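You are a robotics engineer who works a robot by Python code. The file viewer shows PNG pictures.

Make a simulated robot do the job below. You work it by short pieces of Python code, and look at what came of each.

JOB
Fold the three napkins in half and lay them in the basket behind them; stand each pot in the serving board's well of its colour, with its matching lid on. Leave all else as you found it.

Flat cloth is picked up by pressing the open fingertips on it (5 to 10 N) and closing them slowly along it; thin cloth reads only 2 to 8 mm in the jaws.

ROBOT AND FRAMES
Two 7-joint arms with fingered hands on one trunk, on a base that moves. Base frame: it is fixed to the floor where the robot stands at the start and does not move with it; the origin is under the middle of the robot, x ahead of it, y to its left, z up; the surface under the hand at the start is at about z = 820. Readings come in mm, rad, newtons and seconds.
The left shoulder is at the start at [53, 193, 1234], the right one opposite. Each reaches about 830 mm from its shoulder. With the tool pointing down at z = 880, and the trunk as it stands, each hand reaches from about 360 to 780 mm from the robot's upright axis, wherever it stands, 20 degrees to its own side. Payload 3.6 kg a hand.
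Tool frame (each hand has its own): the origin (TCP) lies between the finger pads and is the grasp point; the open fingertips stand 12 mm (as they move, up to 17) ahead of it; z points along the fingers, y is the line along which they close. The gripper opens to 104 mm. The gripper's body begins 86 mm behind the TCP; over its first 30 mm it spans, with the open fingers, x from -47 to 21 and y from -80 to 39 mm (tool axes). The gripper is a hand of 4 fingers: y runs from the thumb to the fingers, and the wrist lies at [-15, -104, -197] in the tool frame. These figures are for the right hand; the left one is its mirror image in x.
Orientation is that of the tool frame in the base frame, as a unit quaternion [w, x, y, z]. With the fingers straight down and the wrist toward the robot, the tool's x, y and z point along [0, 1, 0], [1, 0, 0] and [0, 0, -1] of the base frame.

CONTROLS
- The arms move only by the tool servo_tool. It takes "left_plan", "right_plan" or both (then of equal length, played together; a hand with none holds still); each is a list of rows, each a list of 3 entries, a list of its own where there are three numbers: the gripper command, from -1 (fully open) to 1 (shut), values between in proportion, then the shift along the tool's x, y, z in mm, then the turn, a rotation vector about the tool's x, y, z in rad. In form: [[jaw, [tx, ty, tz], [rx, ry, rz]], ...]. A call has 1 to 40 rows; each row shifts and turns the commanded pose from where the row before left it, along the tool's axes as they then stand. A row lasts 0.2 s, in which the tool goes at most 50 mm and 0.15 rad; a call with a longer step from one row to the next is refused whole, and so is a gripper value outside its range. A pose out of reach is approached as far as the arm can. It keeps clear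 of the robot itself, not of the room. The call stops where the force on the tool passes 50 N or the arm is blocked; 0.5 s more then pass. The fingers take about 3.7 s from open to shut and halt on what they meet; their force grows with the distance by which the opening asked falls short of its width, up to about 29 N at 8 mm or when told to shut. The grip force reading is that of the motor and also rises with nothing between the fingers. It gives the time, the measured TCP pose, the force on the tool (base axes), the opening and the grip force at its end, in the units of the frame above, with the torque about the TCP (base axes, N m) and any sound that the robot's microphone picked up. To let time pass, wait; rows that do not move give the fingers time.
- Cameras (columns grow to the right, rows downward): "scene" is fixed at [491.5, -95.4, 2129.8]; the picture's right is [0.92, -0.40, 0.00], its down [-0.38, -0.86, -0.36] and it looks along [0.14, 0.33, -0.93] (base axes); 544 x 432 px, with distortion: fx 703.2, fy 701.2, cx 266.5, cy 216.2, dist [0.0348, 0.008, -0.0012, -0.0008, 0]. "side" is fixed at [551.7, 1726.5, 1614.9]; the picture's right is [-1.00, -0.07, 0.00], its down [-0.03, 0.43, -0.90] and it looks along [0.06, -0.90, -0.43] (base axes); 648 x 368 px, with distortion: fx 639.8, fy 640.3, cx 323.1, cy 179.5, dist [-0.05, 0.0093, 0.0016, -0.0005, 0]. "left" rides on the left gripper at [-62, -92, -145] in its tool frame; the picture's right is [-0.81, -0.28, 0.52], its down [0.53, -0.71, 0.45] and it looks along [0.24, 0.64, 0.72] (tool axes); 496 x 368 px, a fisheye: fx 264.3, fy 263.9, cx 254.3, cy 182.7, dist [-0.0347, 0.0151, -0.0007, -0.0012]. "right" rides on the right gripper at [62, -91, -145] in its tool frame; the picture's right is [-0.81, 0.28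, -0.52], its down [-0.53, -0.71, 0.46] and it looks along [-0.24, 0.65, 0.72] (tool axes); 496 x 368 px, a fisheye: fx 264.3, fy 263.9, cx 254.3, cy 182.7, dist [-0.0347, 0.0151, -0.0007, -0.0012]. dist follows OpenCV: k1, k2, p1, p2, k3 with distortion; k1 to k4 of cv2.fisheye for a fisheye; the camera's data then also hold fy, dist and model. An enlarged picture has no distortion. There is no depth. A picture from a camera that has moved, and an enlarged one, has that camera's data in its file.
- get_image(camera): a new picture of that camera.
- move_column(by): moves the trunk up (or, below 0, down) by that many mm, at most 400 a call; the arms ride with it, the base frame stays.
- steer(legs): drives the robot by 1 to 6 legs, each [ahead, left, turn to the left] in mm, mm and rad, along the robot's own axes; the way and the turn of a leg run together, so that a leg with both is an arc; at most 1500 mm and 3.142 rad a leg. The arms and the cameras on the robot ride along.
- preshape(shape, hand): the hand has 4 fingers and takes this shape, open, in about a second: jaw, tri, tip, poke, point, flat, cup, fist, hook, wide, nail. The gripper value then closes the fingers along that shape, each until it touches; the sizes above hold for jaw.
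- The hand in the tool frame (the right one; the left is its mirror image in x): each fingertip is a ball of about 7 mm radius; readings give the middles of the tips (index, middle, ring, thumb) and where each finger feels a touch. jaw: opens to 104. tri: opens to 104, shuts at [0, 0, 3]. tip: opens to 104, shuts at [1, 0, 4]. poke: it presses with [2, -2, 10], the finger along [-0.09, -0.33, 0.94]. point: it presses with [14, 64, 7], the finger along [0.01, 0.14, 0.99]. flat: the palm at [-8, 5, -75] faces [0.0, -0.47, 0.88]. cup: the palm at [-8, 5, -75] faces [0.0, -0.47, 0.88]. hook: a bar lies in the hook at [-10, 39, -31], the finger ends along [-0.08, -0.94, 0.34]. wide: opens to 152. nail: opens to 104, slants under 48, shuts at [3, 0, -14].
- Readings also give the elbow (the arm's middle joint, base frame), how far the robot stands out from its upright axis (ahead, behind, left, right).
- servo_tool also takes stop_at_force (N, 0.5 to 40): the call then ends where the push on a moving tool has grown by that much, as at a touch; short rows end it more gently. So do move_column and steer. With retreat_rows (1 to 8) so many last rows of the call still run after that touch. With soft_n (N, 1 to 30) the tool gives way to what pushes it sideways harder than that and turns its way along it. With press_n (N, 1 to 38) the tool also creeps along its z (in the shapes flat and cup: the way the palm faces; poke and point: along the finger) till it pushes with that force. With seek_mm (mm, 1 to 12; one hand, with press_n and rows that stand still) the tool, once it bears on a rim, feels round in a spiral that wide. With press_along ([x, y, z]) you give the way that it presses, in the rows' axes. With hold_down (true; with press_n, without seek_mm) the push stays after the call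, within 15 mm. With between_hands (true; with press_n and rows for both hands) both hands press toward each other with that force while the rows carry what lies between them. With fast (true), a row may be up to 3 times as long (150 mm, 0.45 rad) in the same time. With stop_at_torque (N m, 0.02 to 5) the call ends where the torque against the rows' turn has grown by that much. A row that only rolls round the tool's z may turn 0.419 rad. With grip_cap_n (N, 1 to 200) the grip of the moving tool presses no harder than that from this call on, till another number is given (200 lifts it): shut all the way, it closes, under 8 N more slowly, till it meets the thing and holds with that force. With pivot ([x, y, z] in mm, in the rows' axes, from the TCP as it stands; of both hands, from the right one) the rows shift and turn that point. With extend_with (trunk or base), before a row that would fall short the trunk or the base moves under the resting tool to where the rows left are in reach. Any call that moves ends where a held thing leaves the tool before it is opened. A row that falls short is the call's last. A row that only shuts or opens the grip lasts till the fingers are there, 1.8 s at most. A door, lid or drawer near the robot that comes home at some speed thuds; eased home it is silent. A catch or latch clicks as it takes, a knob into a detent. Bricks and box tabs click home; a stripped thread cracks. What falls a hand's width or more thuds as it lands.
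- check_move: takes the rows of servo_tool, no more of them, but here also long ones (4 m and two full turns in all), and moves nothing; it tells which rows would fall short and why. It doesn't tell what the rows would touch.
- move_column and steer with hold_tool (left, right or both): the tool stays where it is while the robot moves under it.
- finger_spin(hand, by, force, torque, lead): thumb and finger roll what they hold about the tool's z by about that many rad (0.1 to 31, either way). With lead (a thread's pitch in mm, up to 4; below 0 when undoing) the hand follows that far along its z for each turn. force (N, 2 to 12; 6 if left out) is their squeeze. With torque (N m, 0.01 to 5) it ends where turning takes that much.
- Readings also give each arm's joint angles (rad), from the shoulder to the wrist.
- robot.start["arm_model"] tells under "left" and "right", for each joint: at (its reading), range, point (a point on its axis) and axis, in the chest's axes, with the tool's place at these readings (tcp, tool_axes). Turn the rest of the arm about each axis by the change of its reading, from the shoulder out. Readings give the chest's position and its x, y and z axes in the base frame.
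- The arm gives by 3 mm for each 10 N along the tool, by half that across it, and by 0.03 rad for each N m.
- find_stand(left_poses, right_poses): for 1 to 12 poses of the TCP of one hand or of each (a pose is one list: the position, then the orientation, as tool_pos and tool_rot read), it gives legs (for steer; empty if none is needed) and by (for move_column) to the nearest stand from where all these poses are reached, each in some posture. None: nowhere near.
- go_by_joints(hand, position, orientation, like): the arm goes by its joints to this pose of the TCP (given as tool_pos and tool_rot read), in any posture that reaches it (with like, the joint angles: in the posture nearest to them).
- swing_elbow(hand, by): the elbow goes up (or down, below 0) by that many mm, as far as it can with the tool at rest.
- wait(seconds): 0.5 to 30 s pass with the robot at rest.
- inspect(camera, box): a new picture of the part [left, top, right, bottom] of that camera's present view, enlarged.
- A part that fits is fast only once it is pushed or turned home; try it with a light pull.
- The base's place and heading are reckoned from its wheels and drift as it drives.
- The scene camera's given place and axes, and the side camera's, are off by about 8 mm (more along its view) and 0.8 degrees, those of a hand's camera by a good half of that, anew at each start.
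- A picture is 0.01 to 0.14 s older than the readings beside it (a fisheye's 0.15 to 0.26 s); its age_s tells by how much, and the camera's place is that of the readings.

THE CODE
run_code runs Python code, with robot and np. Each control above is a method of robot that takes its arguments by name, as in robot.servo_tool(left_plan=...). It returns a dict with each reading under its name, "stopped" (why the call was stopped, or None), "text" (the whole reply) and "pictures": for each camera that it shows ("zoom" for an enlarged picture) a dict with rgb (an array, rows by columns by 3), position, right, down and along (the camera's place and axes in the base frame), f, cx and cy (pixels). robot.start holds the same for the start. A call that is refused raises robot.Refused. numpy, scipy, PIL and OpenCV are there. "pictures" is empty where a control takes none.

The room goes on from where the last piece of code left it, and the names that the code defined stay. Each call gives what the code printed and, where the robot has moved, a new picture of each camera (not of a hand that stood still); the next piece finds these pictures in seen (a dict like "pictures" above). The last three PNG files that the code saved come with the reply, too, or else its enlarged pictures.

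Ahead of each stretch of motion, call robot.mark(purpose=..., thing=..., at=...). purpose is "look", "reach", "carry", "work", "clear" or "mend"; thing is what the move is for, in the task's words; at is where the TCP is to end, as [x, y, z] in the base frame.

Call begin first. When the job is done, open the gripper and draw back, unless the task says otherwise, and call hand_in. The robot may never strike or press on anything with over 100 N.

Request:
begin()

```text
The code runs in /workdir/runs/start0.
clock: 0.0
left_tool_pos: [435.3, 357.4, 1027.6]
left_tool_rot: [0.0, 0.707, 0.707, 0.0]
left_force: [0.0, 0.0, 0.0]
left_moment: [0.0, 0.0, 0.0]
left_grip_width: 103.7
left_grasp_force: 0.1
left_shape: jaw
left_fingertips: [[-5.4, 57.6, 3.3], [10.9, 59.8, 3.5], [28.2, 60.5, -0.4], [-0.1, -58.7, 2.0]]
left_joint angles: [0.578, 0.784, 0.291, 2.173, 0.841, -1.745, 0.237]
left_elbow: [123.0, 419.0, 1029.0]
right_tool_pos: [416.5, -55.4, 963.7]
right_tool_rot: [0.0, 0.707, 0.707, 0.0]
right_force: [0.0, 0.0, 0.0]
right_moment: [0.0, 0.0, 0.0]
right_grip_width: 103.7
right_grasp_force: 0.1
right_shape: jaw
right_fingertips: [[6.3, 57.6, 3.5], [-11.2, 59.5, 4.0], [-28.1, 58.9, -0.3], [-0.9, -59.3, 1.3]]
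right_joint angles: [1.529, 0.648, -1.422, 2.313, 0.597, -1.709, 1.522]
right_elbow: [297.0, -358.0, 1130.0]
trunk travel left (down, up): [-462.0, 74.0]
robot x, y, heading: [-0.9, -3.8, -0.0]
stands out: [510.0, 260.0, 490.0, 420.0]
chest position: [34.0, 0.0, 1241.8]
chest axes: [[0.9297, 0.0, -0.3683], [0.0, 1.0, 0.0], [0.3683, 0.0, 0.9297]]
at 0 s; pictures: scene, right, left, side
```

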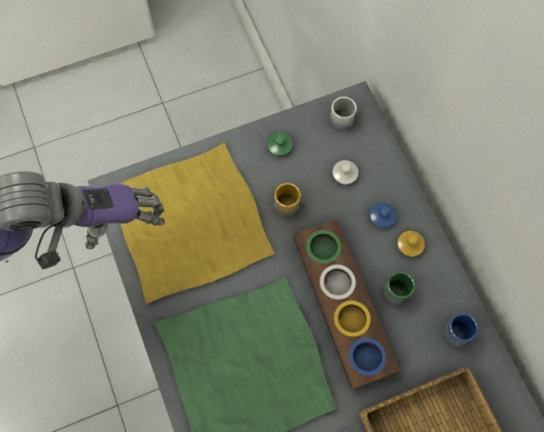

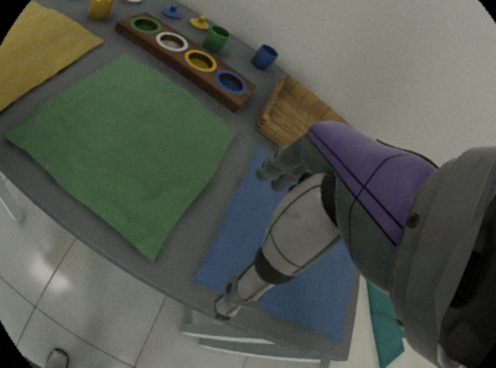

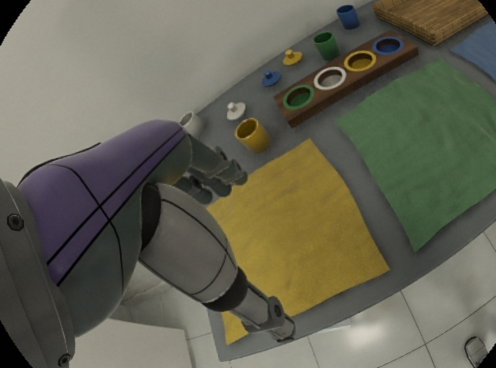

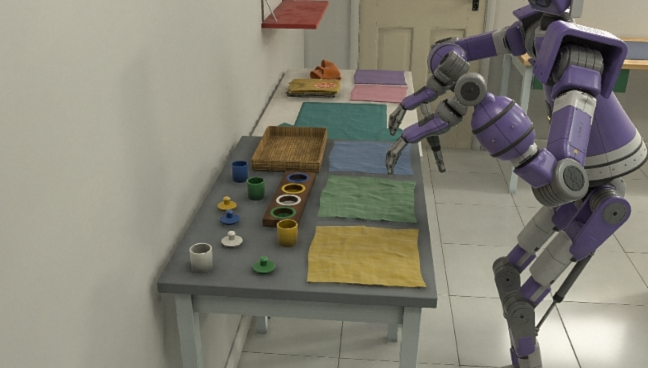

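```python
import numpy as np, cv2, json
from PIL import Image
S=robot.start
for k,v in S.items():
    if k not in('pictures','text'): print(k, v)
for c,p in S['pictures'].items():
    print(c,{k:(v if k!='rgb' else v.shape) for k,v in p.items()})
z1=robot.inspect(camera='scene',box=[250,80,500,280])
z2=robot.inspect(camera='scene',box=[280,220,530,420])
z3=robot.inspect(camera='side',box=[150,110,450,310])
print({k:(v if k!='rgb' else v.shape) for k,v in z1['pictures']['zoom'].items()})
```

```text
stopped None
clock 0.0
left_tool_pos [435.3, 357.4, 1027.6]
left_tool_rot [0.0, 0.707, 0.707, 0.0]
left_force [0.0, 0.0, 0.0]
left_moment [0.0, 0.0, 0.0]
left_grip_width 103.7
left_grasp_force 0.1
left_shape jaw
left_fingertips [[-5.4, 57.6, 3.3], [10.9, 59.8, 3.5], [28.2, 60.5, -0.4], [-0.1, -58.7, 2.0]]
left_joint angles [0.578, 0.784, 0.291, 2.173, 0.841, -1.745, 0.237]
left_elbow [123.0, 419.0, 1029.0]
right_tool_pos [416.5, -55.4, 963.7]
right_tool_rot [0.0, 0.707, 0.707, 0.0]
right_force [0.0, 0.0, 0.0]
right_moment [0.0, 0.0, 0.0]
right_grip_width 103.7
right_grasp_force 0.1
right_shape jaw
right_fingertips [[6.3, 57.6, 3.5], [-11.2, 59.5, 4.0], [-28.1, 58.9, -0.3], [-0.9, -59.3, 1.3]]
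right_joint angles [1.529, 0.648, -1.422, 2.313, 0.597, -1.709, 1.522]
right_elbow [297.0, -358.0, 1130.0]
trunk travel left (down, up) [-462.0, 74.0]
robot x, y, heading [-0.9, -3.8, -0.0]
stands out [510.0, 260.0, 490.0, 420.0]
chest position [34.0, 0.0, 1241.8]
chest axes [[0.9297, 0.0, -0.3683], [0.0, 1.0, 0.0], [0.3683, 0.0, 0.9297]]
arm_model {'left': {'at': [0.5777, 0.78418, 0.29217, 2.17328, 0.84177, -1.74603, 0.23771], 'range': [[-1.15192, 2.96706], [-0.40143, 2.56563], [-2.56563, 2.56563], [0.03491, 2.51327], [-2.86234, 2.86234], [-2.00713, 2.00713], [-3.00197, 3.00197]], 'point': [[20.0, 124.6, 0.0], [20.0, 192.6, 0.0], [56.2, 258.7, -55.5], [160.8, 418.9, -164.8], [213.8, 417.9, -84.0], [282.3, 372.4, 93.7], [329.3, 372.4, 65.1]], 'axis': [[0.0, -1.0, 0.0], [0.8377, 0.0, 0.5461], [-0.3866, -0.7063, 0.593], [0.6107, -0.6779, -0.4092], [-0.3502, 0.2322, -0.9074], [-0.1229, -0.9718, -0.2013], [-0.8533, -0.0001, 0.5214]], 'slides': [False, False, False, False, False, False, False], 'tcp': [452.0, 357.4, -51.3], 'tool_axes': [[0.0001, 1.0, 0.0003], [0.93, -0.0002, 0.3676], [0.3676, 0.0003, -0.93]]}, 'right': {'at': [1.52821, 0.64787, -1.42244, 2.31186, 0.59673, -1.7092, 1.5221], 'range': [[-1.15192, 2.96706], [-0.40143, 2.56563], [-2.56563, 2.56563], [0.03491, 2.51327], [-2.86234, 2.86234], [-2.00713, 2.00713], [-3.00197, 3.00197]], 'point': [[20.0, -124.6, 0.0], [20.0, -192.6, 0.0], [94.6, -249.1, -3.2], [286.1, -357.9, -7.0], [306.5, -264.2, 5.1], [288.3, -70.5, 27.2], [335.2, -70.4, -1.4]], 'axis': [[0.0, -1.0, 0.0], [-0.0426, 0.0, -0.9991], [0.7967, -0.6035, -0.034], [-0.047, -0.1179, 0.9919], [-0.0932, 0.9892, 0.1131], [0.52, -0.0486, 0.8528], [0.8538, 0.0005, -0.5206]], 'slides': [False, False, False, False, False, False, False], 'tcp': [458.1, -55.4, -117.6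], 'tool_axes': [[-0.0004, 1.0, 0.0002], [0.9296, 0.0003, 0.3686], [0.3686, 0.0003, -0.9296]]}}
scene {'position': array([ 491.5,  -95.4, 2129.8]), 'right': array([ 0.9153, -0.4028,  0.    ]), 'down': array([-0.3765, -0.8556, -0.3552]), 'along': array([ 0.1431,  0.3251, -0.9348]), 'f': 703.2, 'cx': 266.5, 'cy': 216.2, 'fy': 701.2, 'dist': array([ 0.0348,  0.008 , -0.0012, -0.0008,  0.    ]), 'model': 'radial', 'age_s': 0.083, 'rgb': (432, 544, 3)}
right {'position': array([ 325.6,    7.1, 1108.2]), 'right': array([ 0.2751, -0.8107,  0.5168]), 'down': array([-0.7137, -0.5324, -0.4551]), 'along': array([ 0.6441, -0.2437, -0.7251]), 'f': 264.3, 'cx': 254.3, 'cy': 182.7, 'fy': 263.9, 'dist': array([-0.0347,  0.0151, -0.0007, -0.0012]), 'model': 'fisheye', 'age_s': 0.224, 'rgb': (368, 496, 3)}
left {'position': array([ 343.3,  295.6, 1172.4]), 'right': array([-0.2767, -0.8099, -0.5173]), 'down': array([-0.7137,  0.5337, -0.4538]), 'along': array([ 0.6435,  0.2436, -0.7256]), 'f': 264.3, 'cx': 254.3, 'cy': 182.7, 'fy': 263.9, 'dist': array([-0.0347,  0.0151, -0.0007, -0.0012]), 'model': 'fisheye', 'age_s': 0.212, 'rgb': (368, 496, 3)}
side {'position': array([ 551.7, 1726.5, 1614.9]), 'right': array([-0.9976, -0.0699,  0.    ]), 'down': array([-0.0299,  0.4263, -0.9041]), 'along': array([ 0.0632, -0.9019, -0.4274]), 'f': 639.8, 'cx': 323.1, 'cy': 179.5, 'fy': 640.3, 'dist': array([-0.05  ,  0.0093,  0.0016, -0.0005,  0.    ]), 'model': 'radial', 'age_s': 0.054, 'rgb': (368, 648, 3)}
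{'position': array([ 491.5,  -95.4, 2129.8]), 'right': array([ 0.9153, -0.4028,  0.    ]), 'down': array([-0.3765, -0.8556, -0.3552]), 'along': array([ 0.1431,  0.3251, -0.9348]), 'f': 1527.5, 'cx': 37.0, 'cy': 296.1, 'age_s': 0.083, 'rgb': (435, 544, 3)}
at 0 s; pictures: 002_zoom.png, 003_zoom.png, 004_zoom.png
```

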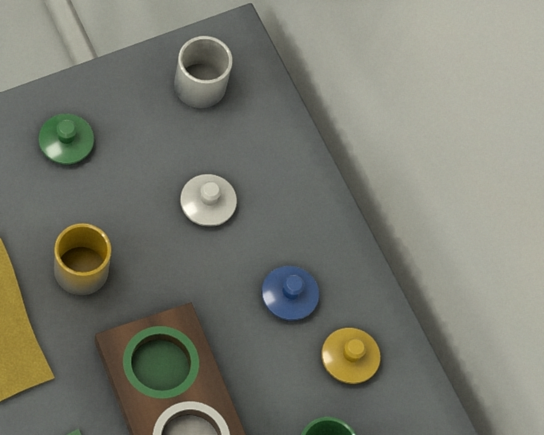

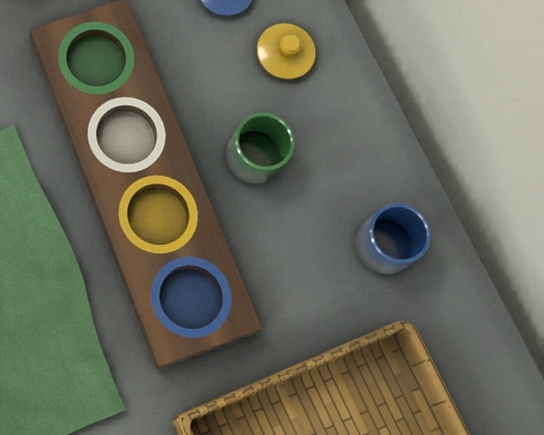

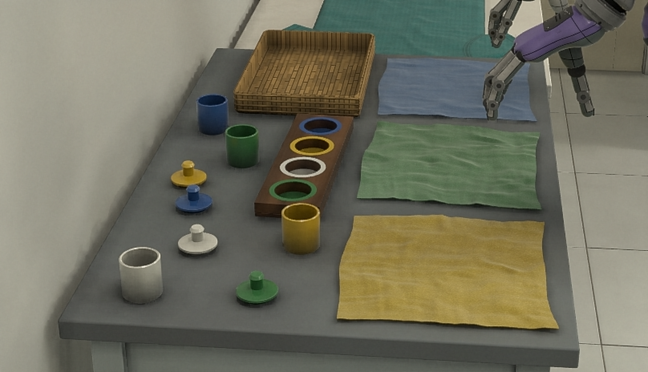

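```python
from scipy.spatial.transform import Rotation as Rot
def proj(c,P):
    P=np.atleast_2d(np.array(P,float)); d=P-c['position']
    X=np.stack([d@c['right'],d@c['down'],d@c['along']],-1)
    f=c['f']; fy=c.get('fy',f); m=c.get('model')
    if m=='fisheye':
        r=np.hypot(X[:,0],X[:,1]); th=np.arctan2(r,X[:,2]); k=c['dist']
        td=th*(1+k[0]*th**2+k[1]*th**4+k[2]*th**6+k[3]*th**8)
        x=X[:,0]/np.maximum(r,1e-9)*td; y=X[:,1]/np.maximum(r,1e-9)*td
    else:
        x=X[:,0]/X[:,2]; y=X[:,1]/X[:,2]
        if m=='radial':
            k1,k2,p1,p2,k3=c['dist']; r2=x*x+y*y; s=1+k1*r2+k2*r2**2+k3*r2**3
            x,y=x*s+2*p1*x*y+p2*(r2+2*x*x), y*s+p1*(r2+2*y*y)+2*p2*x*y
    return np.stack([f*x+c['cx'],fy*y+c['cy']],-1)
def ray(c,uv):
    uv=np.atleast_2d(np.array(uv,float)); f=c['f']; fy=c.get('fy',f); m=c.get('model')
    x=(uv[:,0]-c['cx'])/f; y=(uv[:,1]-c['cy'])/fy
    if m=='fisheye':
        td=np.hypot(x,y); th=td.copy(); k=c['dist']
        for i in range(30): th=td/(1+k[0]*th**2+k[1]*th**4+k[2]*th**6+k[3]*th**8)
        X=np.stack([x/td*np.sin(th),y/td*np.sin(th),np.cos(th)],-1)
    else:
        if m=='radial':
            K=np.array([[f,0,c['cx']],[0,fy,c['cy']],[0,0,1]])
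            u=cv2.undistortPoints(uv.reshape(-1,1,2),K,np.array(c['dist'])).reshape(-1,2); x,y=u[:,0],u[:,1]
        X=np.stack([x,y,np.ones_like(x)],-1)
    D=X@np.stack([c['right'],c['down'],c['along']]); return D/np.linalg.norm(D,axis=1,keepdims=True)
def onz(c,uv,z):
    D=ray(c,uv); t=(z-c['position'][2])/D[:,2]; return c['position']+D*t[:,None]
def tri(obs):
    A=np.zeros((3,3)); b=np.zeros(3)
    for c,uv in obs:
        d=ray(c,uv)[0]; M=np.eye(3)-np.outer(d,d); A+=M; b+=M@c['position']
    P=np.linalg.solve(A,b)
    res=[np.linalg.norm(np.cross(ray(c,uv)[0],P-c['position'])) for c,uv in obs]
    return P,res
def ortho(c,z,xr=(300,1050),yr=(-600,700),s=0.8,grid=100,name=None):
    # picture up = +x, left = +y
    W=int((yr[1]-yr[0])*s); H=int((xr[1]-xr[0])*s)
    u,v=np.meshgrid(np.arange(W),np.arange(H))
    P=np.stack([xr[1]-v/s,yr[1]-u/s,np.full(u.shape,z)],-1).reshape(-1,3)
    uv=proj(c,P).reshape(H,W,2).astype(np.float32)
    im=cv2.remap(c['rgb'],uv[...,0],uv[...,1],cv2.INTER_CUBIC)
    im=np.ascontiguousarray(im)
    if grid:
        ov=im.copy()
        for x in range(int(np.ceil(xr[0]/grid))*grid,int(xr[1])+1,grid):
            vv=int(round((xr[1]-x)*s)); cv2.line(ov,(0,vv),(W,vv),(255,255,255),1)
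        for y in range(int(np.ceil(yr[0]/grid))*grid,int(yr[1])+1,grid):
            uu=int(round((yr[1]-y)*s)); cv2.line(ov,(uu,0),(uu,H),(255,255,255),1)
        im=cv2.addWeighted(ov,0.3,im,0.7,0)
        for x in range(int(np.ceil(xr[0]/grid))*grid,int(xr[1])+1,grid):
            vv=int(round((xr[1]-x)*s)); cv2.putText(im,str(x),(2,vv-2),0,0.4,(255,80,80),1)
        for y in range(int(np.ceil(yr[0]/grid))*grid,int(yr[1])+1,grid):
            uu=int(round((yr[1]-y)*s)); cv2.putText(im,str(y),(uu+2,H-4),0,0.4,(255,80,80),1)
    if name: Image.fromarray(im).save(name)
    return im
P0=S['pictures']
ortho(P0['scene'],820,name='o1.png');ortho(P0['side'],820,name='o2.png')
a=ortho(P0['left'],820);b=ortho(P0['right'],820)
Image.fromarray(np.vstack([a,b])).save('o3.png')
```

```text
at 0 s; pictures: o1.png, o2.png, o3.png
```

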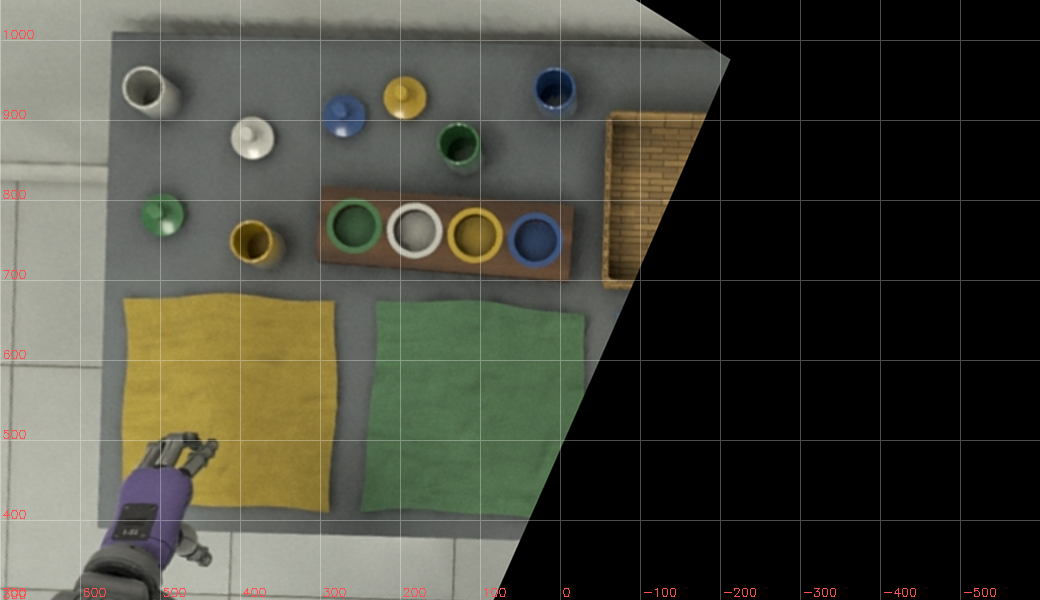

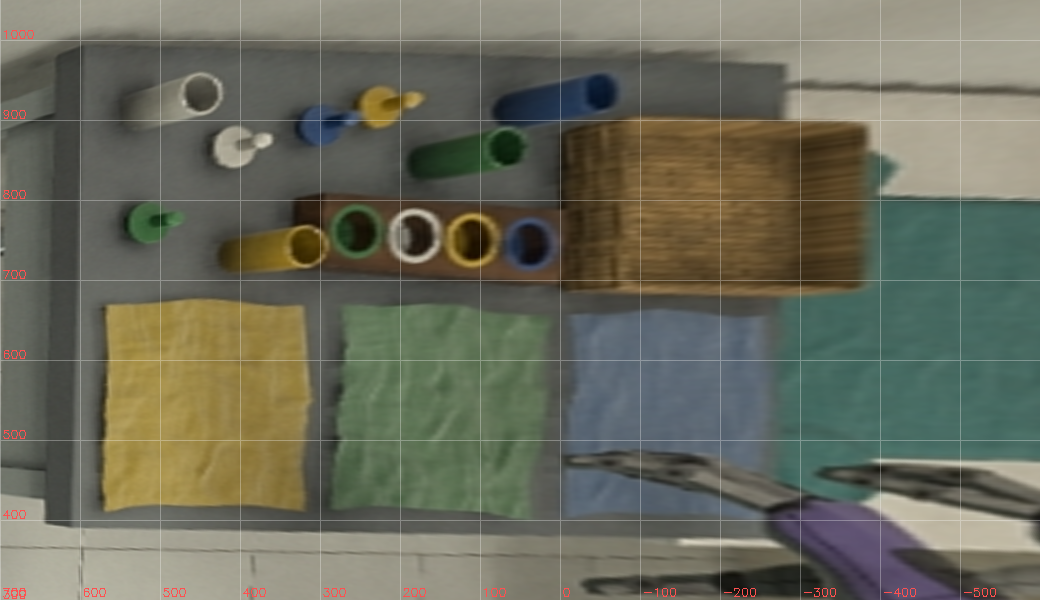

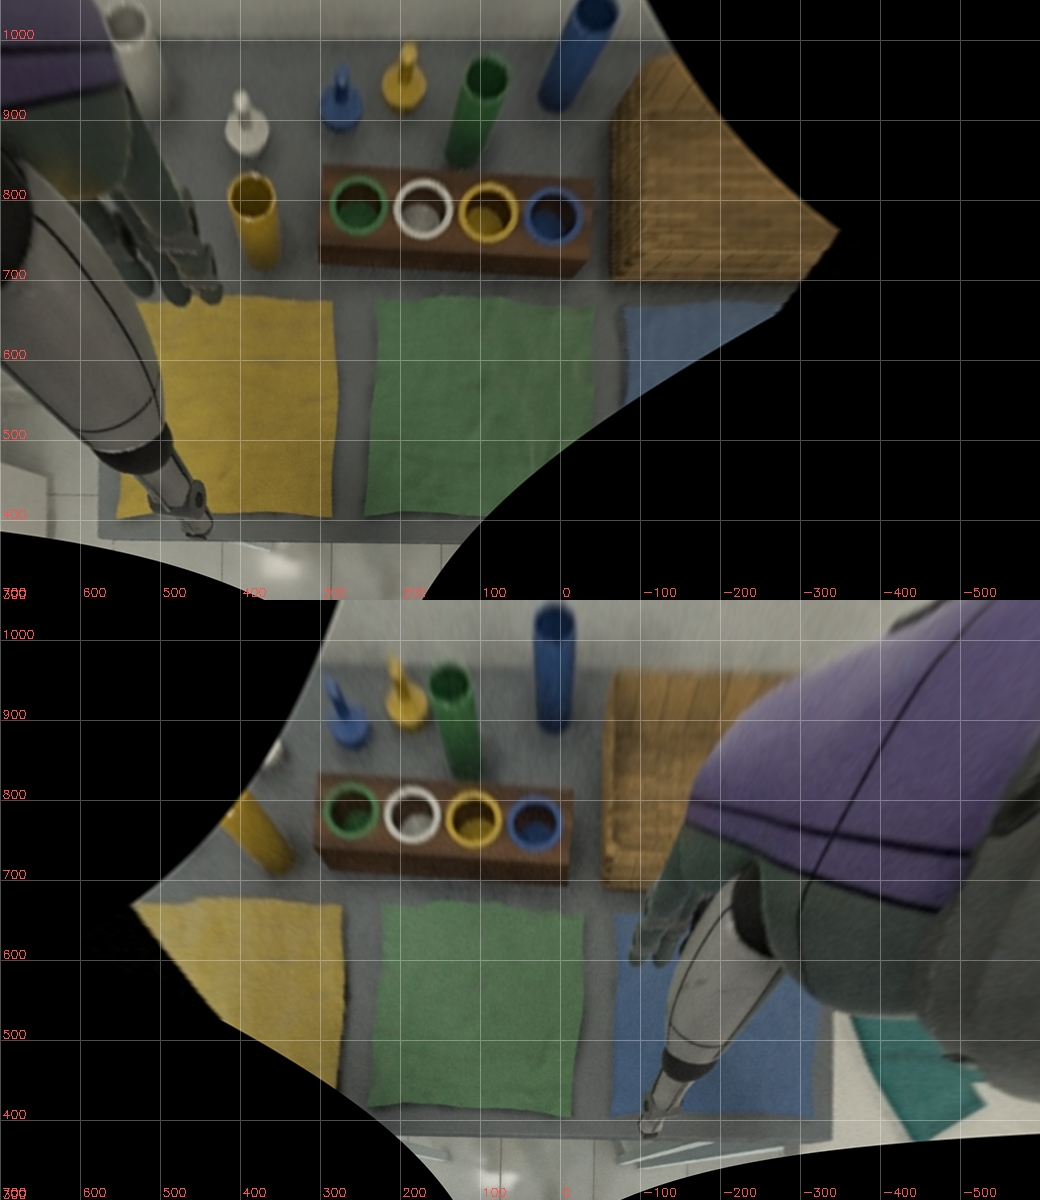

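```python
Z={}
def zoom(cam,box,key=None):
    r=robot.inspect(camera=cam,box=box); z=r['pictures']['zoom']
    if key: Z[key]=z
    return z
zoom('side',[235,115,425,200],'sb')
zoom('right',[170,20,370,170],'rb')
zoom('right',[150,130,400,368],'rn')
```

```text
at 0 s; pictures: 005_zoom.png, 006_zoom.png, 007_zoom.png
```

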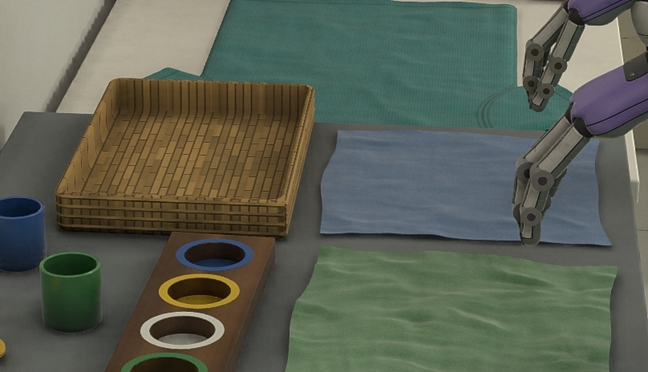

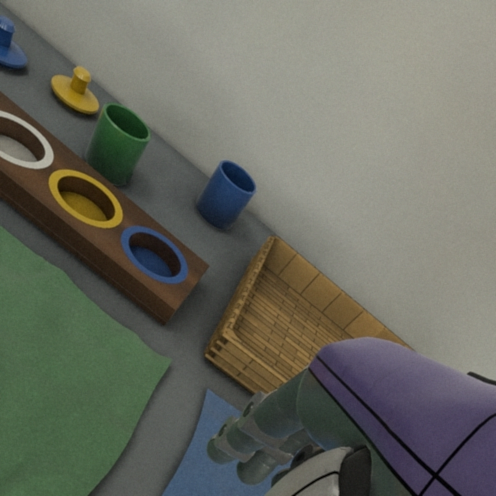

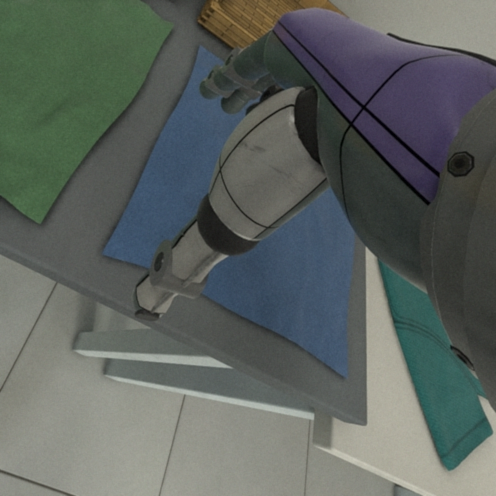

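```python
zoom('side',[180,215,310,285],'s1')
zoom('side',[205,152,325,230],'s2')
zoom('left',[170,10,400,170],'l1')
```

```text
at 0 s; pictures: 008_zoom.png, 009_zoom.png, 010_zoom.png
```

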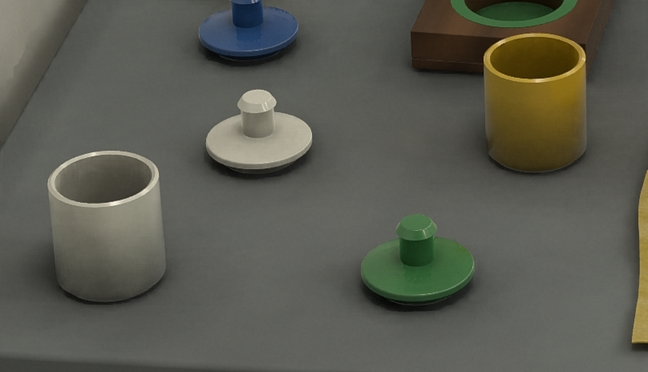

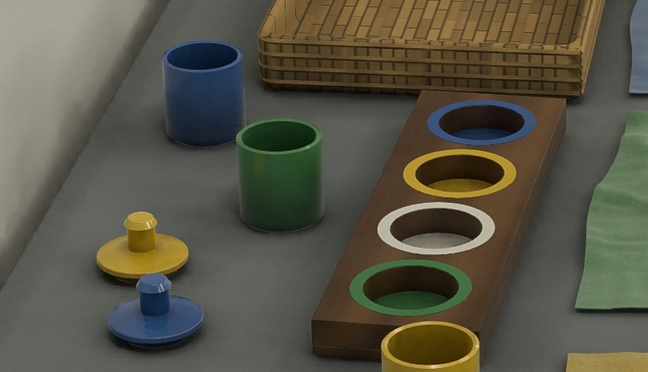

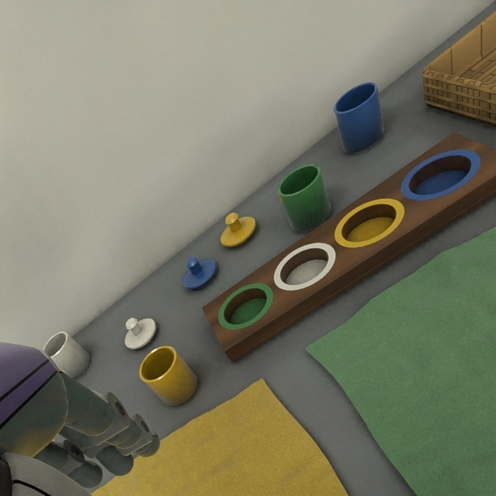

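```python
def zoom_on(cam,cur,pts,pad=6,minw=0):
    uv=proj(cur,pts); H,W=cur['rgb'].shape[:2]
    l,t=uv.min(0)-pad; r,b=uv.max(0)+pad
    if r-l<minw: m=(l+r)/2; l,r=m-minw/2,m+minw/2
    if b-t<minw*H/W: m=(t+b)/2; t,b=m-minw*H/W/2,m+minw*H/W/2
    box=[int(max(0,l)),int(max(0,t)),int(min(W,r)),int(min(H,b))]
    if box[2]-box[0]<12 or box[3]-box[1]<12: return None
    z=robot.inspect(camera=cam,box=box)['pictures']['zoom']; z['cam']=cam; z['base']={k:cur[k] for k in('position','right','down','along')}
    return z
corn={'y_fl':(678,547),'y_fr':(673,282),'y_nl':(418,548),'y_nr':(410,288),
      'g_fl':(673,230),'g_fr':(658,-30),'g_nl':(412,248),'g_nr':(404,-15),
      'b_fl':(660,-68),'b_fr':(660,-320),'b_nl':(405,-63),'b_nr':(405,-317)}
CZ={}
for cam in ['scene','side','left','right']:
    for k,(x,y) in corn.items():
        c=P0[cam]; H,W=c['rgb'].shape[:2]
        yy=y+(45 if cam=='side' else 0)
        uv=proj(c,[x,yy,820])[0]
        if not(3<uv[0]<W-3 and 3<uv[1]<H-3): continue
        z=zoom_on(cam,c,[[x,yy,820]],pad=10,minw=80)
        if z is not None: CZ[cam,k]=z
rows=[]
for cam in ['scene','side','left','right']:
    row=[]
    for k,(x,y) in corn.items():
        if (cam,k) in CZ:
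            yy=y+(45 if cam=='side' else 0)
            im=ortho(CZ[cam,k],820,(x-40,x+40),(yy-40,yy+40),s=1.5,grid=0)
        else: im=np.zeros((120,120,3),np.uint8)
        row.append(im)
    rows.append(np.hstack(row))
Image.fromarray(np.vstack(rows)).save('c.png')
```

```text
at 0 s; pictures: c.png
```

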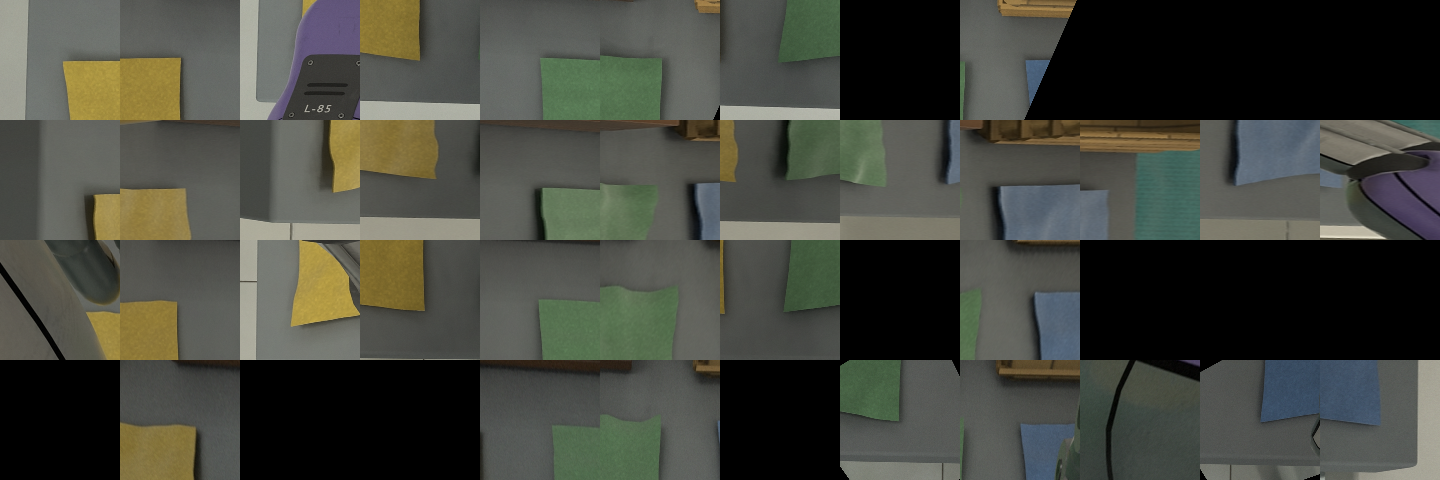

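```python
from scipy.optimize import least_squares
picks={'scene':{'y_fl':(63,61),'y_fr':(181,58),'y_nr':(420,60),'g_fl':(540,58),'g_fr':(662,58),'g_nl':(779,62),'b_fl':(1026,60)},
'side':{'y_fl':(94,195),'y_fr':(186,188),'y_nl':(334,192),'y_nr':(436,179),'g_fl':(542,188),'g_fr':(657,186),'g_nl':(787,180),'g_nr':(886,186),'b_fl':(1001,186),'b_fr':(1108,190),'b_nl':(1236,185)},
'left':{'y_fr':(177,302),'y_nl':(291,326),'y_nr':(425,311),'g_fl':(538,299),'g_fr':(678,288),'g_nl':(784,312),'b_fl':(1035,293)},
'right':{'y_fr':(196,427),'g_fl':(552,426),'g_fr':(661,418),'g_nr':(899,421),'b_fl':(1020,424),'b_nl':(1261,422),'b_nr':(1381,426)}}
OBS=[]
for cam,d in picks.items():
    for k,(u,v) in d.items():
        x,y=corn[k]; yy=y+(45 if cam=='side' else 0)
        P=[x+40-(v%120)/1.5, yy+40-(u%120)/1.5,820]
        z=CZ[cam,k]; OBS.append((cam,z,k,proj(z,P)[0]))
CAMS=['scene','side','left','right']
def corr(c,e):
    # e: 3 shift + 3 rotvec in the camera's own axes
    A=np.stack([c['right'],c['down'],c['along']],1)
    A2=A@Rot.from_rotvec(e[3:6]).as_matrix()
    d=dict(c); d['position']=c['position']+A@e[:3]; d['right'],d['down'],d['along']=A2.T
    return d
SIG={'scene':np.array([5,5,8,.008,.008,.008]),'side':np.array([5,5,8,.008,.008,.008]),'left':np.array([3,3,4,.005,.005,.005]),'right':np.array([3,3,4,.005,.005,.005])}
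keys=list(corn)
def res(p):
    E={c:p[6*i:6*i+6]*SIG[c] for i,c in enumerate(CAMS)}
    z0=p[24]; Q=p[25:].reshape(-1,3)
    r=[p[:24],[(z0-822)/10],(Q[:,2]-z0)/1.0]
    for cam,z,k,uv in OBS:
        c=corr(z,E[cam]); P=Q[keys.index(k)]
        r.append((proj(c,P)[0]-uv)/z['f']*np.linalg.norm(P-c['position'])/0.7)
    return np.concatenate(r)
p0=np.concatenate([np.zeros(24),[822],np.array([[*corn[k],822] for k in keys]).ravel()])
s=least_squares(res,p0); p=s.x
E={c:p[6*i:6*i+6]*SIG[c] for i,c in enumerate(CAMS)}
np.set_printoptions(precision=3,suppress=True,linewidth=160)
print(s.cost,p[24]); print(p[:24].reshape(4,6))
NC=dict(zip(keys,p[25:].reshape(-1,3)))
for k in keys: print(k,NC[k].round(1))
cov=np.linalg.inv(s.jac.T@s.jac); print(np.sqrt(np.diag(cov))[24:31])
a=ortho(corr(P0['scene'],E['scene']),820,name='o1.png')
# robot's knee and wheels
print(onz(corr(P0['right'],E['right']),[57,352],40),onz(corr(P0['left'],E['left']),[475,340],40))
c=corr(P0['side'],E['side'])
for uv in [(493,265),(497,295),(510,345)]:
    d=ray(c,uv)[0]
    print([ (c['position']+d*(y-c['position'][1])/d[1]).round() for y in (100,0,-100)])
zoom('side',[400,150,648,368]);Image.fromarray(zoom('side',[400,150,648,368])['rgb']).save('k.png')
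```

```text
26.439528332514588 823.2202000401871
[[-0.094  0.075  0.944  0.038 -0.314 -1.351]
 [ 0.     0.114 -0.714  1.67  -0.112 -0.48 ]
 [ 0.928 -0.587  2.734  0.782 -0.184  0.998]
 [ 0.457  0.035 -3.199  0.844  0.1   -0.214]]
y_fl [671.1 543.6 823.5]
y_fr [671.6 282.9 821.8]
y_nl [408.3 545.  824.3]
y_nr [408.9 285.3 823.8]
g_fl [672.1 231.7 822.2]
g_fr [659.  -28.9 825.9]
g_nl [410.1 247.1 822.9]
g_nr [398.1 -12.7 823.8]
b_fl [661.2 -67.8 822.1]
b_fr [ 659.6 -324.3  823.2]
b_nl [399.2 -63.2 821.9]
b_nr [ 396.8 -323.3  823.2]
[2.968 2.718 2.824 2.992 2.728 2.374 2.968]
[[ 71.696 114.96   40.   ]] [[76.763 86.295 40.   ]]
[array([166., 100., 612.]), array([142.,   0., 551.]), array([ 118., -100.,  489.])]
[array([142., 100., 508.]), array([117.,   0., 440.]), array([  91., -100.,  372.])]
[array([ 79., 100., 323.]), array([ 50.,   0., 244.]), array([  21., -100.,  165.])]
at 0 s; pictures: o1.png, k.png
```

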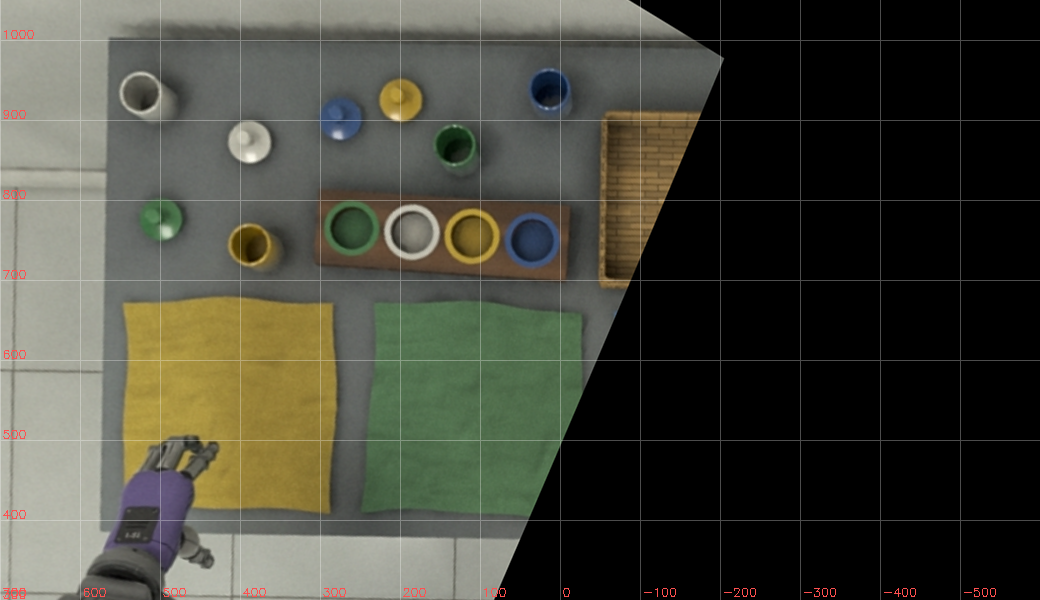

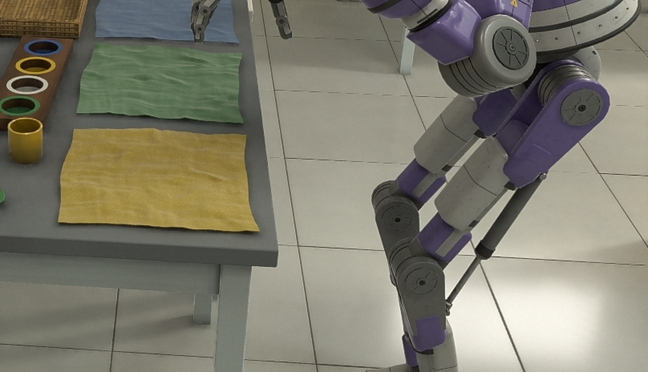

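```python
zs=zoom('side',[245,120,335,175],'sb2')
zc=zoom('scene',[350,350,510,432],'scb')
zl=zoom('left',[360,0,496,70],'lb')
```

```text
at 0 s; pictures: 049_zoom.png, 050_zoom.png, 051_zoom.png
```

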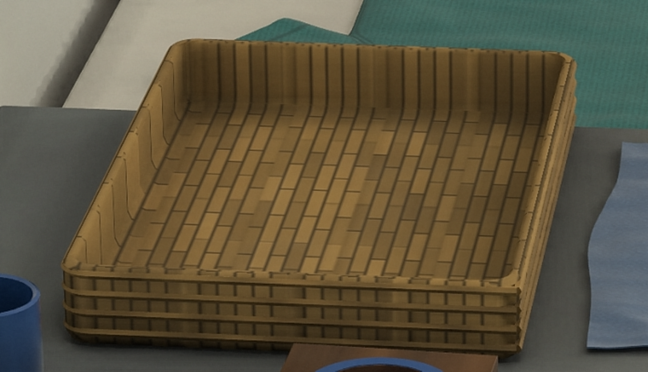

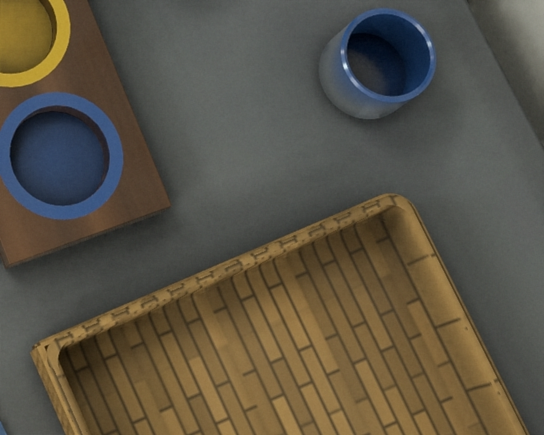

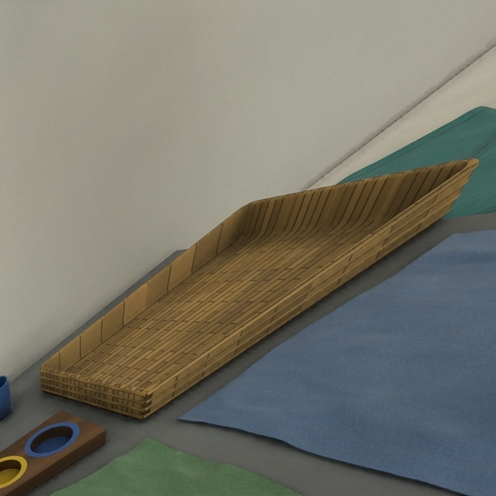

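```python
cs,cc,cl=corr(zs,E['side']),corr(zc,E['scene']),corr(zl,E['left'])
print('near-left',tri([(cs,(522,287)),(cc,(31,349)),(cl,(148,394))]))
print('far-left',tri([(cs,(60,271)),(cc,(404,189)),(cl,(39,367))]))
print('near-right',tri([(cs,(574,53)),(cl,(479,158))]))
print('far-right',tri([(cs,(174,39)),(cl,(249,200))]))
print('bottom nl',tri([(cs,(522,352)),(cl,(146,420))]))
for zz in (860,865,870): print(zz,onz(cs,[(522,287),(60,271),(574,53),(174,39)],zz).round())
qd=[0,.70711,.70711,0]
def P(x,y,z,q=qd): return [x,y,z]+list(q)
print(robot.find_stand(left_poses=[P(530,-100,830),P(850,-100,980),P(730,-100,850)],right_poses=[P(530,-290,830),P(850,-290,980),P(730,-290,850)]))
print(robot.find_stand(left_poses=[P(540,505,830),P(850,-100,980),P(730,-100,850)],right_poses=[P(540,325,830),P(850,-290,980),P(730,-290,850)]))
print(robot.find_stand(left_poses=[P(540,205,830),P(850,-100,980),P(730,-100,850)],right_poses=[P(540,15,830),P(850,-290,980),P(730,-290,850)]))
```

```text
near-left (array([688.611, -51.189, 857.203]), [np.float64(1.2479919966599866), np.float64(2.15512249498229), np.float64(1.0135508168119407)])
far-left (array([900.298, -56.606, 856.652]), [np.float64(0.8591936477897443), np.float64(1.1536852994577913), np.float64(1.7014745799918474)])
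near-right (array([ 686.48 , -348.856,  862.063]), [np.float64(0.5544153192032046), np.float64(0.554415319203157)])
far-right (array([ 895.442, -364.861,  858.446]), [np.float64(1.105740584402792), np.float64(1.1057405844031625)])
bottom nl (array([689.679, -54.157, 823.256]), [np.float64(0.8308603404605985), np.float64(0.8308603404607251)])
860 [[ 689.  -45.  860.]
 [ 899.  -47.  860.]
 [ 687. -353.  860.]
 [ 894. -357.  860.]]
865 [[ 688.  -33.  865.]
 [ 896.  -35.  865.]
 [ 686. -339.  865.]
 [ 892. -344.  865.]]
870 [[ 688.  -21.  870.]
 [ 894.  -23.  870.]
 [ 685. -325.  870.]
 [ 890. -330.  870.]]
{'stopped': None, 'text': 'legs: [[300.0, 0.0, 0.0], [0.0, 0.0, -0.262]]\nby: 0.0', 'legs': [[300.0, 0.0, 0.0], [0.0, 0.0, -0.262]], 'by': 0.0, 'pictures': {}}
{'stopped': None, 'text': 'legs: [[225.0, 150.0, 0.0], [0.0, 0.0, -0.262]]\nby: -100.0', 'legs': [[225.0, 150.0, 0.0], [0.0, 0.0, -0.262]], 'by': -100.0, 'pictures': {}}
{'stopped': None, 'text': 'legs: [[225.0, -75.0, 0.0], [0.0, 0.0, -0.262]]\nby: 0.0', 'legs': [[225.0, -75.0, 0.0], [0.0, 0.0, -0.262]], 'by': 0.0, 'pictures': {}}
at 0 s; pictures: scene, side
```

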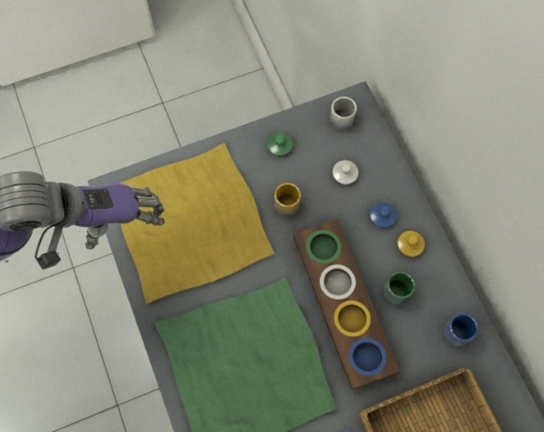

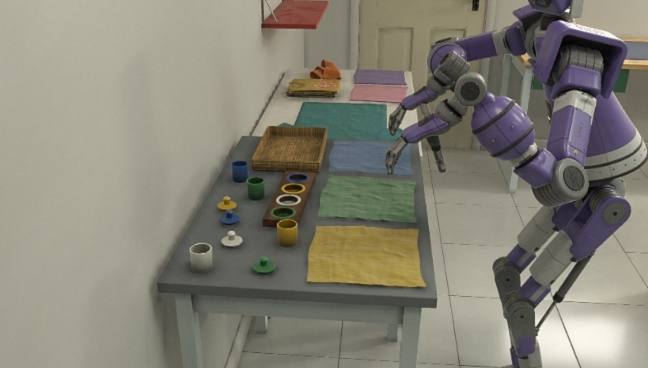

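```python
AM=S['arm_model']
def fk(h,q):
    m=AM[h]; R=np.eye(3); t=np.zeros(3); pts=[];axs=[]
    for i in range(7):
        a=np.array(m['axis'][i]); a=a/np.linalg.norm(a); p=np.array(m['point'][i])
        pts.append(R@p+t); axs.append(R@a)
        Ri=Rot.from_rotvec(a*(q[i]-m['at'][i])).as_matrix()
        t=R@(p-Ri@p)+t; R=R@Ri
    return R@np.array(m['tcp'])+t, R@np.array(m['tool_axes']).T, np.array(pts), np.array(axs)
CH0=np.array(S['chest position']); CA0=np.array(S['chest axes']).T
def Rtool(yaw=0,tilt=0,roll=0):
    # tilt>0: fingers point forward; yaw about the vertical
    R0=np.array([[0,1,0],[1,0,0],[0,0,-1.]]).T
    return Rot.from_euler('z',yaw,degrees=True).as_matrix()@Rot.from_euler('y',-tilt,degrees=True).as_matrix()@Rot.from_euler('x',roll,degrees=True).as_matrix()@R0
def ik(h,p,R,base=(0,0,0),q0=None,ch=None,ca=None):
    ch=CH0 if ch is None else ch; ca=CA0 if ca is None else ca
    Rb=Rot.from_euler('z',base[2]).as_matrix(); 
    pc=ca.T@(Rb.T@(np.array(p,float)-[base[0],base[1],0])-ch); Rc=ca.T@Rb.T@R
    rg=np.array(AM[h]['range']); q0=np.array(AM['left']['at'] if h=='left' else [0.9,0.7,-0.7,2.0,-0.3,-1.7,0.5]) if q0 is None else q0
    def f(q):
        t,Rr,_,_=fk(h,q)
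        return np.concatenate([t-pc,200*Rot.from_matrix(Rr@Rc.T).as_rotvec(),0.3*(q-q0)])
    s=least_squares(f,np.clip(q0,rg[:,0]+.06,rg[:,1]-.06),bounds=(rg[:,0]+.05,rg[:,1]-.05),max_nfev=60)
    pts=fk(h,s.x)[2]; el=Rb@(ca@pts[3]+ch)+[base[0],base[1],0]
    return np.linalg.norm(s.fun[:6]),s.x,el
print(fk('left',AM['left']['at'])[0]@CA0.T+CH0)
import time
for base in [(100,-50,0),(140,-50,0),(140,-100,0),(180,-60,0)]:
    print(base)
    for nm,x,y,z,t in [('blue',530,-194,835,0),('green',535,110,835,0),('hi',740,-206,990,0),('far',858,-206,855,0),('far t15',858,-206,855,15),('farhi',858,-206,970,10),('near',735,-206,855,0)]:
        o=[]
        for h,sg in(('left',1),('right',-1)):
            e,q,el=ik(h,[x,y+sg*95,z],Rtool(0,t),base); o.append(f"{e:5.1f} {q.round(1)} {el.round()}")
        print('  ',nm.ljust(8),' | '.join(o))
```

```text
[ 435.331  357.4   1027.635]
(100, -50, 0)
   blue       0.0 [ 0.7  0.1 -0.9  1.8 -0.2 -1.6  0.9] [272. 146. 945.] |   0.0 [ 0.4  0.8 -0.4  2.1  0.4 -1.2  0.7] [ 188. -468. 1020.]
   green      0.0 [ 0.3  0.5 -0.1  2.1  0.3 -1.3  0.3] [159. 288. 957.] |   0.0 [ 0.8  0.1 -1.1  1.8 -0.1 -1.6  1.1] [ 307. -252.  962.]
   hi         0.0 [ 1.4 -0.2 -0.7  1.1  0.1 -1.5  0.7] [ 424.   77. 1092.] |   0.0 [ 1.2  0.4 -0.3  1.4  0.5 -1.5  0.2] [ 381. -367. 1059.]
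   far       55.4 [ 1.6 -0.3 -1.3  0.2  0.7 -0.6  0.8] [ 430.   34. 1138.] |  23.3 [ 1.6  0.2 -0.9  0.2  0.9 -0.6 -0. ] [ 449. -278. 1139.]
   far t15   33.1 [ 1.5 -0.3 -1.4  0.2  0.3 -0.5  1.1] [ 423.   29. 1123.] |   0.0 [ 1.4  0.2 -0.5  0.4  0.6 -0.5 -0. ] [ 427. -299. 1095.]
   farhi     15.6 [ 1.8 -0.3 -1.3  0.2  0.7 -0.7  0.8] [ 438.   24. 1186.] |   0.0 [ 1.5  0.3 -0.4  0.7  0.4 -1.   0. ] [ 433. -315. 1115.]
   near       0.0 [ 1.2 -0.2 -0.6  0.9 -0.1 -1.2  0.6] [ 385.   57. 1043.] |   0.0 [ 1.   0.5 -0.5  1.3  0.5 -1.1  0.3] [ 348. -377. 1030.]
(140, -50, 0)
   blue       0.0 [ 0.6  0.1 -1.   2.  -0.3 -1.6  0.9] [287. 151. 936.] |   0.0 [ 0.3  0.9 -0.4  2.2  0.3 -1.2  0.8] [ 201. -486. 1038.]
   green      0.0 [ 0.2  0.5  0.   2.2  0.3 -1.3  0.3] [159. 289. 959.] |   0.0 [ 0.7  0.1 -1.   1.9 -0.2 -1.7  1. ] [ 305. -245.  942.]
   hi         0.0 [ 1.3 -0.1 -0.7  1.3  0.1 -1.6  0.7] [ 447.   85. 1062.] |   0.0 [ 1.1  0.5 -0.3  1.6  0.5 -1.6  0.3] [ 395. -385. 1042.]
   far       26.5 [ 1.5 -0.3 -0.6  0.2  0.  -0.7  0.7] [ 468.   27. 1139.] |   0.0 [ 1.4  0.2 -0.4  0.5  0.4 -0.9 -0. ] [ 468. -301. 1097.]
   far t15    2.7 [ 1.5 -0.3 -0.7  0.2 -0.2 -0.6  1. ] [ 458.   20. 1122.] |   0.0 [ 1.2  0.4 -0.6  0.9  0.4 -0.7  0.3] [ 420. -350. 1048.]
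   farhi      0.0 [ 1.5 -0.2 -0.8  0.7  0.2 -1.   0.8] [ 479.   62. 1135.] |   0.0 [ 1.3  0.4 -0.4  1.1  0.4 -1.1  0.2] [ 442. -345. 1075.]
   near       0.0 [ 1.1 -0.1 -0.7  1.2 -0.1 -1.3  0.7] [ 405.   81. 1012.] |   0.0 [ 0.9  0.5 -0.4  1.5  0.5 -1.2  0.4] [ 354. -393. 1012.]
(140, -100, 0)
   blue       0.0 [ 0.6  0.2 -0.9  2.1 -0.2 -1.6  0.9] [278. 147. 938.] |   0.0 [ 0.4  0.8 -0.5  2.3  0.2 -1.3  0.8] [ 216. -501. 1001.]
   green      0.0 [ 0.1  0.5  0.2  2.2  0.5 -1.2  0.2] [150. 251. 968.] |   0.0 [ 0.8 -0.  -1.2  1.8 -0.2 -1.7  1.1] [ 339. -265.  959.]
   hi         0.0 [ 1.2 -0.1 -0.6  1.5  0.  -1.7  0.6] [ 438.   58. 1043.] |   0.0 [ 1.1  0.4 -0.4  1.7  0.4 -1.6  0.4] [ 406. -412. 1039.]
   far       13.0 [ 1.5 -0.3 -0.5  0.2  0.  -0.7  0.5] [ 476.   -2. 1139.] |   0.0 [ 1.4  0.2 -0.5  0.6  0.4 -0.9  0.2] [ 467. -336. 1090.]
   far t15    0.0 [ 1.3 -0.2 -0.5  0.6 -0.3 -0.7  0.7] [ 445.   21. 1063.] |   0.0 [ 1.2  0.4 -0.7  1.   0.3 -0.7  0.5] [ 426. -383. 1046.]
   farhi      0.0 [ 1.5  0.  -1.   0.9  0.3 -1.1  0.8] [ 485.   70. 1124.] |   0.0 [ 1.3  0.3 -0.4  1.1  0.3 -1.1  0.3] [ 447. -373. 1071.]
   near       0.0 [ 1.  -0.  -0.6  1.3 -0.1 -1.3  0.6] [394.  61. 996.] |   0.0 [ 0.9  0.5 -0.5  1.5  0.4 -1.2  0.4] [ 364. -419. 1005.]
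(180, -60, 0)
   blue       0.0 [ 0.4  0.1 -0.9  2.1 -0.4 -1.6  0.8] [271. 135. 923.] |   0.0 [ 0.2  1.  -0.4  2.4  0.2 -1.2  1. ] [ 224. -510. 1056.]
   green      0.0 [-0.   0.5  0.1  2.3  0.3 -1.3  0.2] [154. 276. 967.] |   0.0 [ 0.7  0.1 -1.2  2.  -0.2 -1.7  1.1] [ 346. -262.  943.]
   hi         0.0 [ 1.3  0.1 -0.9  1.6  0.3 -1.7  0.9] [ 499.  130. 1069.] |   0.0 [ 1.   0.5 -0.3  1.8  0.5 -1.6  0.4] [ 411. -406. 1028.]
   far        0.0 [ 1.4 -0.3 -0.5  0.5 -0.1 -0.9  0.6] [ 498.   29. 1103.] |   0.0 [ 1.2  0.4 -0.5  1.   0.5 -1.   0.2] [ 467. -355. 1053.]
   far t15    0.0 [ 1.2 -0.1 -0.8  0.9 -0.2 -0.9  0.9] [ 472.   73. 1041.] |   0.0 [ 1.   0.5 -0.6  1.2  0.4 -0.8  0.4] [ 424. -383. 1024.]
   farhi      0.0 [ 1.3 -0.2 -0.6  1.1 -0.1 -1.3  0.7] [ 493.   66. 1073.] |   0.0 [ 1.2  0.4 -0.4  1.4  0.4 -1.2  0.3] [ 454. -375. 1050.]
   near       0.0 [ 0.9 -0.1 -0.7  1.4 -0.1 -1.4  0.7] [413.  82. 983.] |   0.0 [ 0.8  0.6 -0.4  1.7  0.4 -1.2  0.4] [ 364. -416. 1001.]
at 0 s; pictures: none, as the robot has not moved
```

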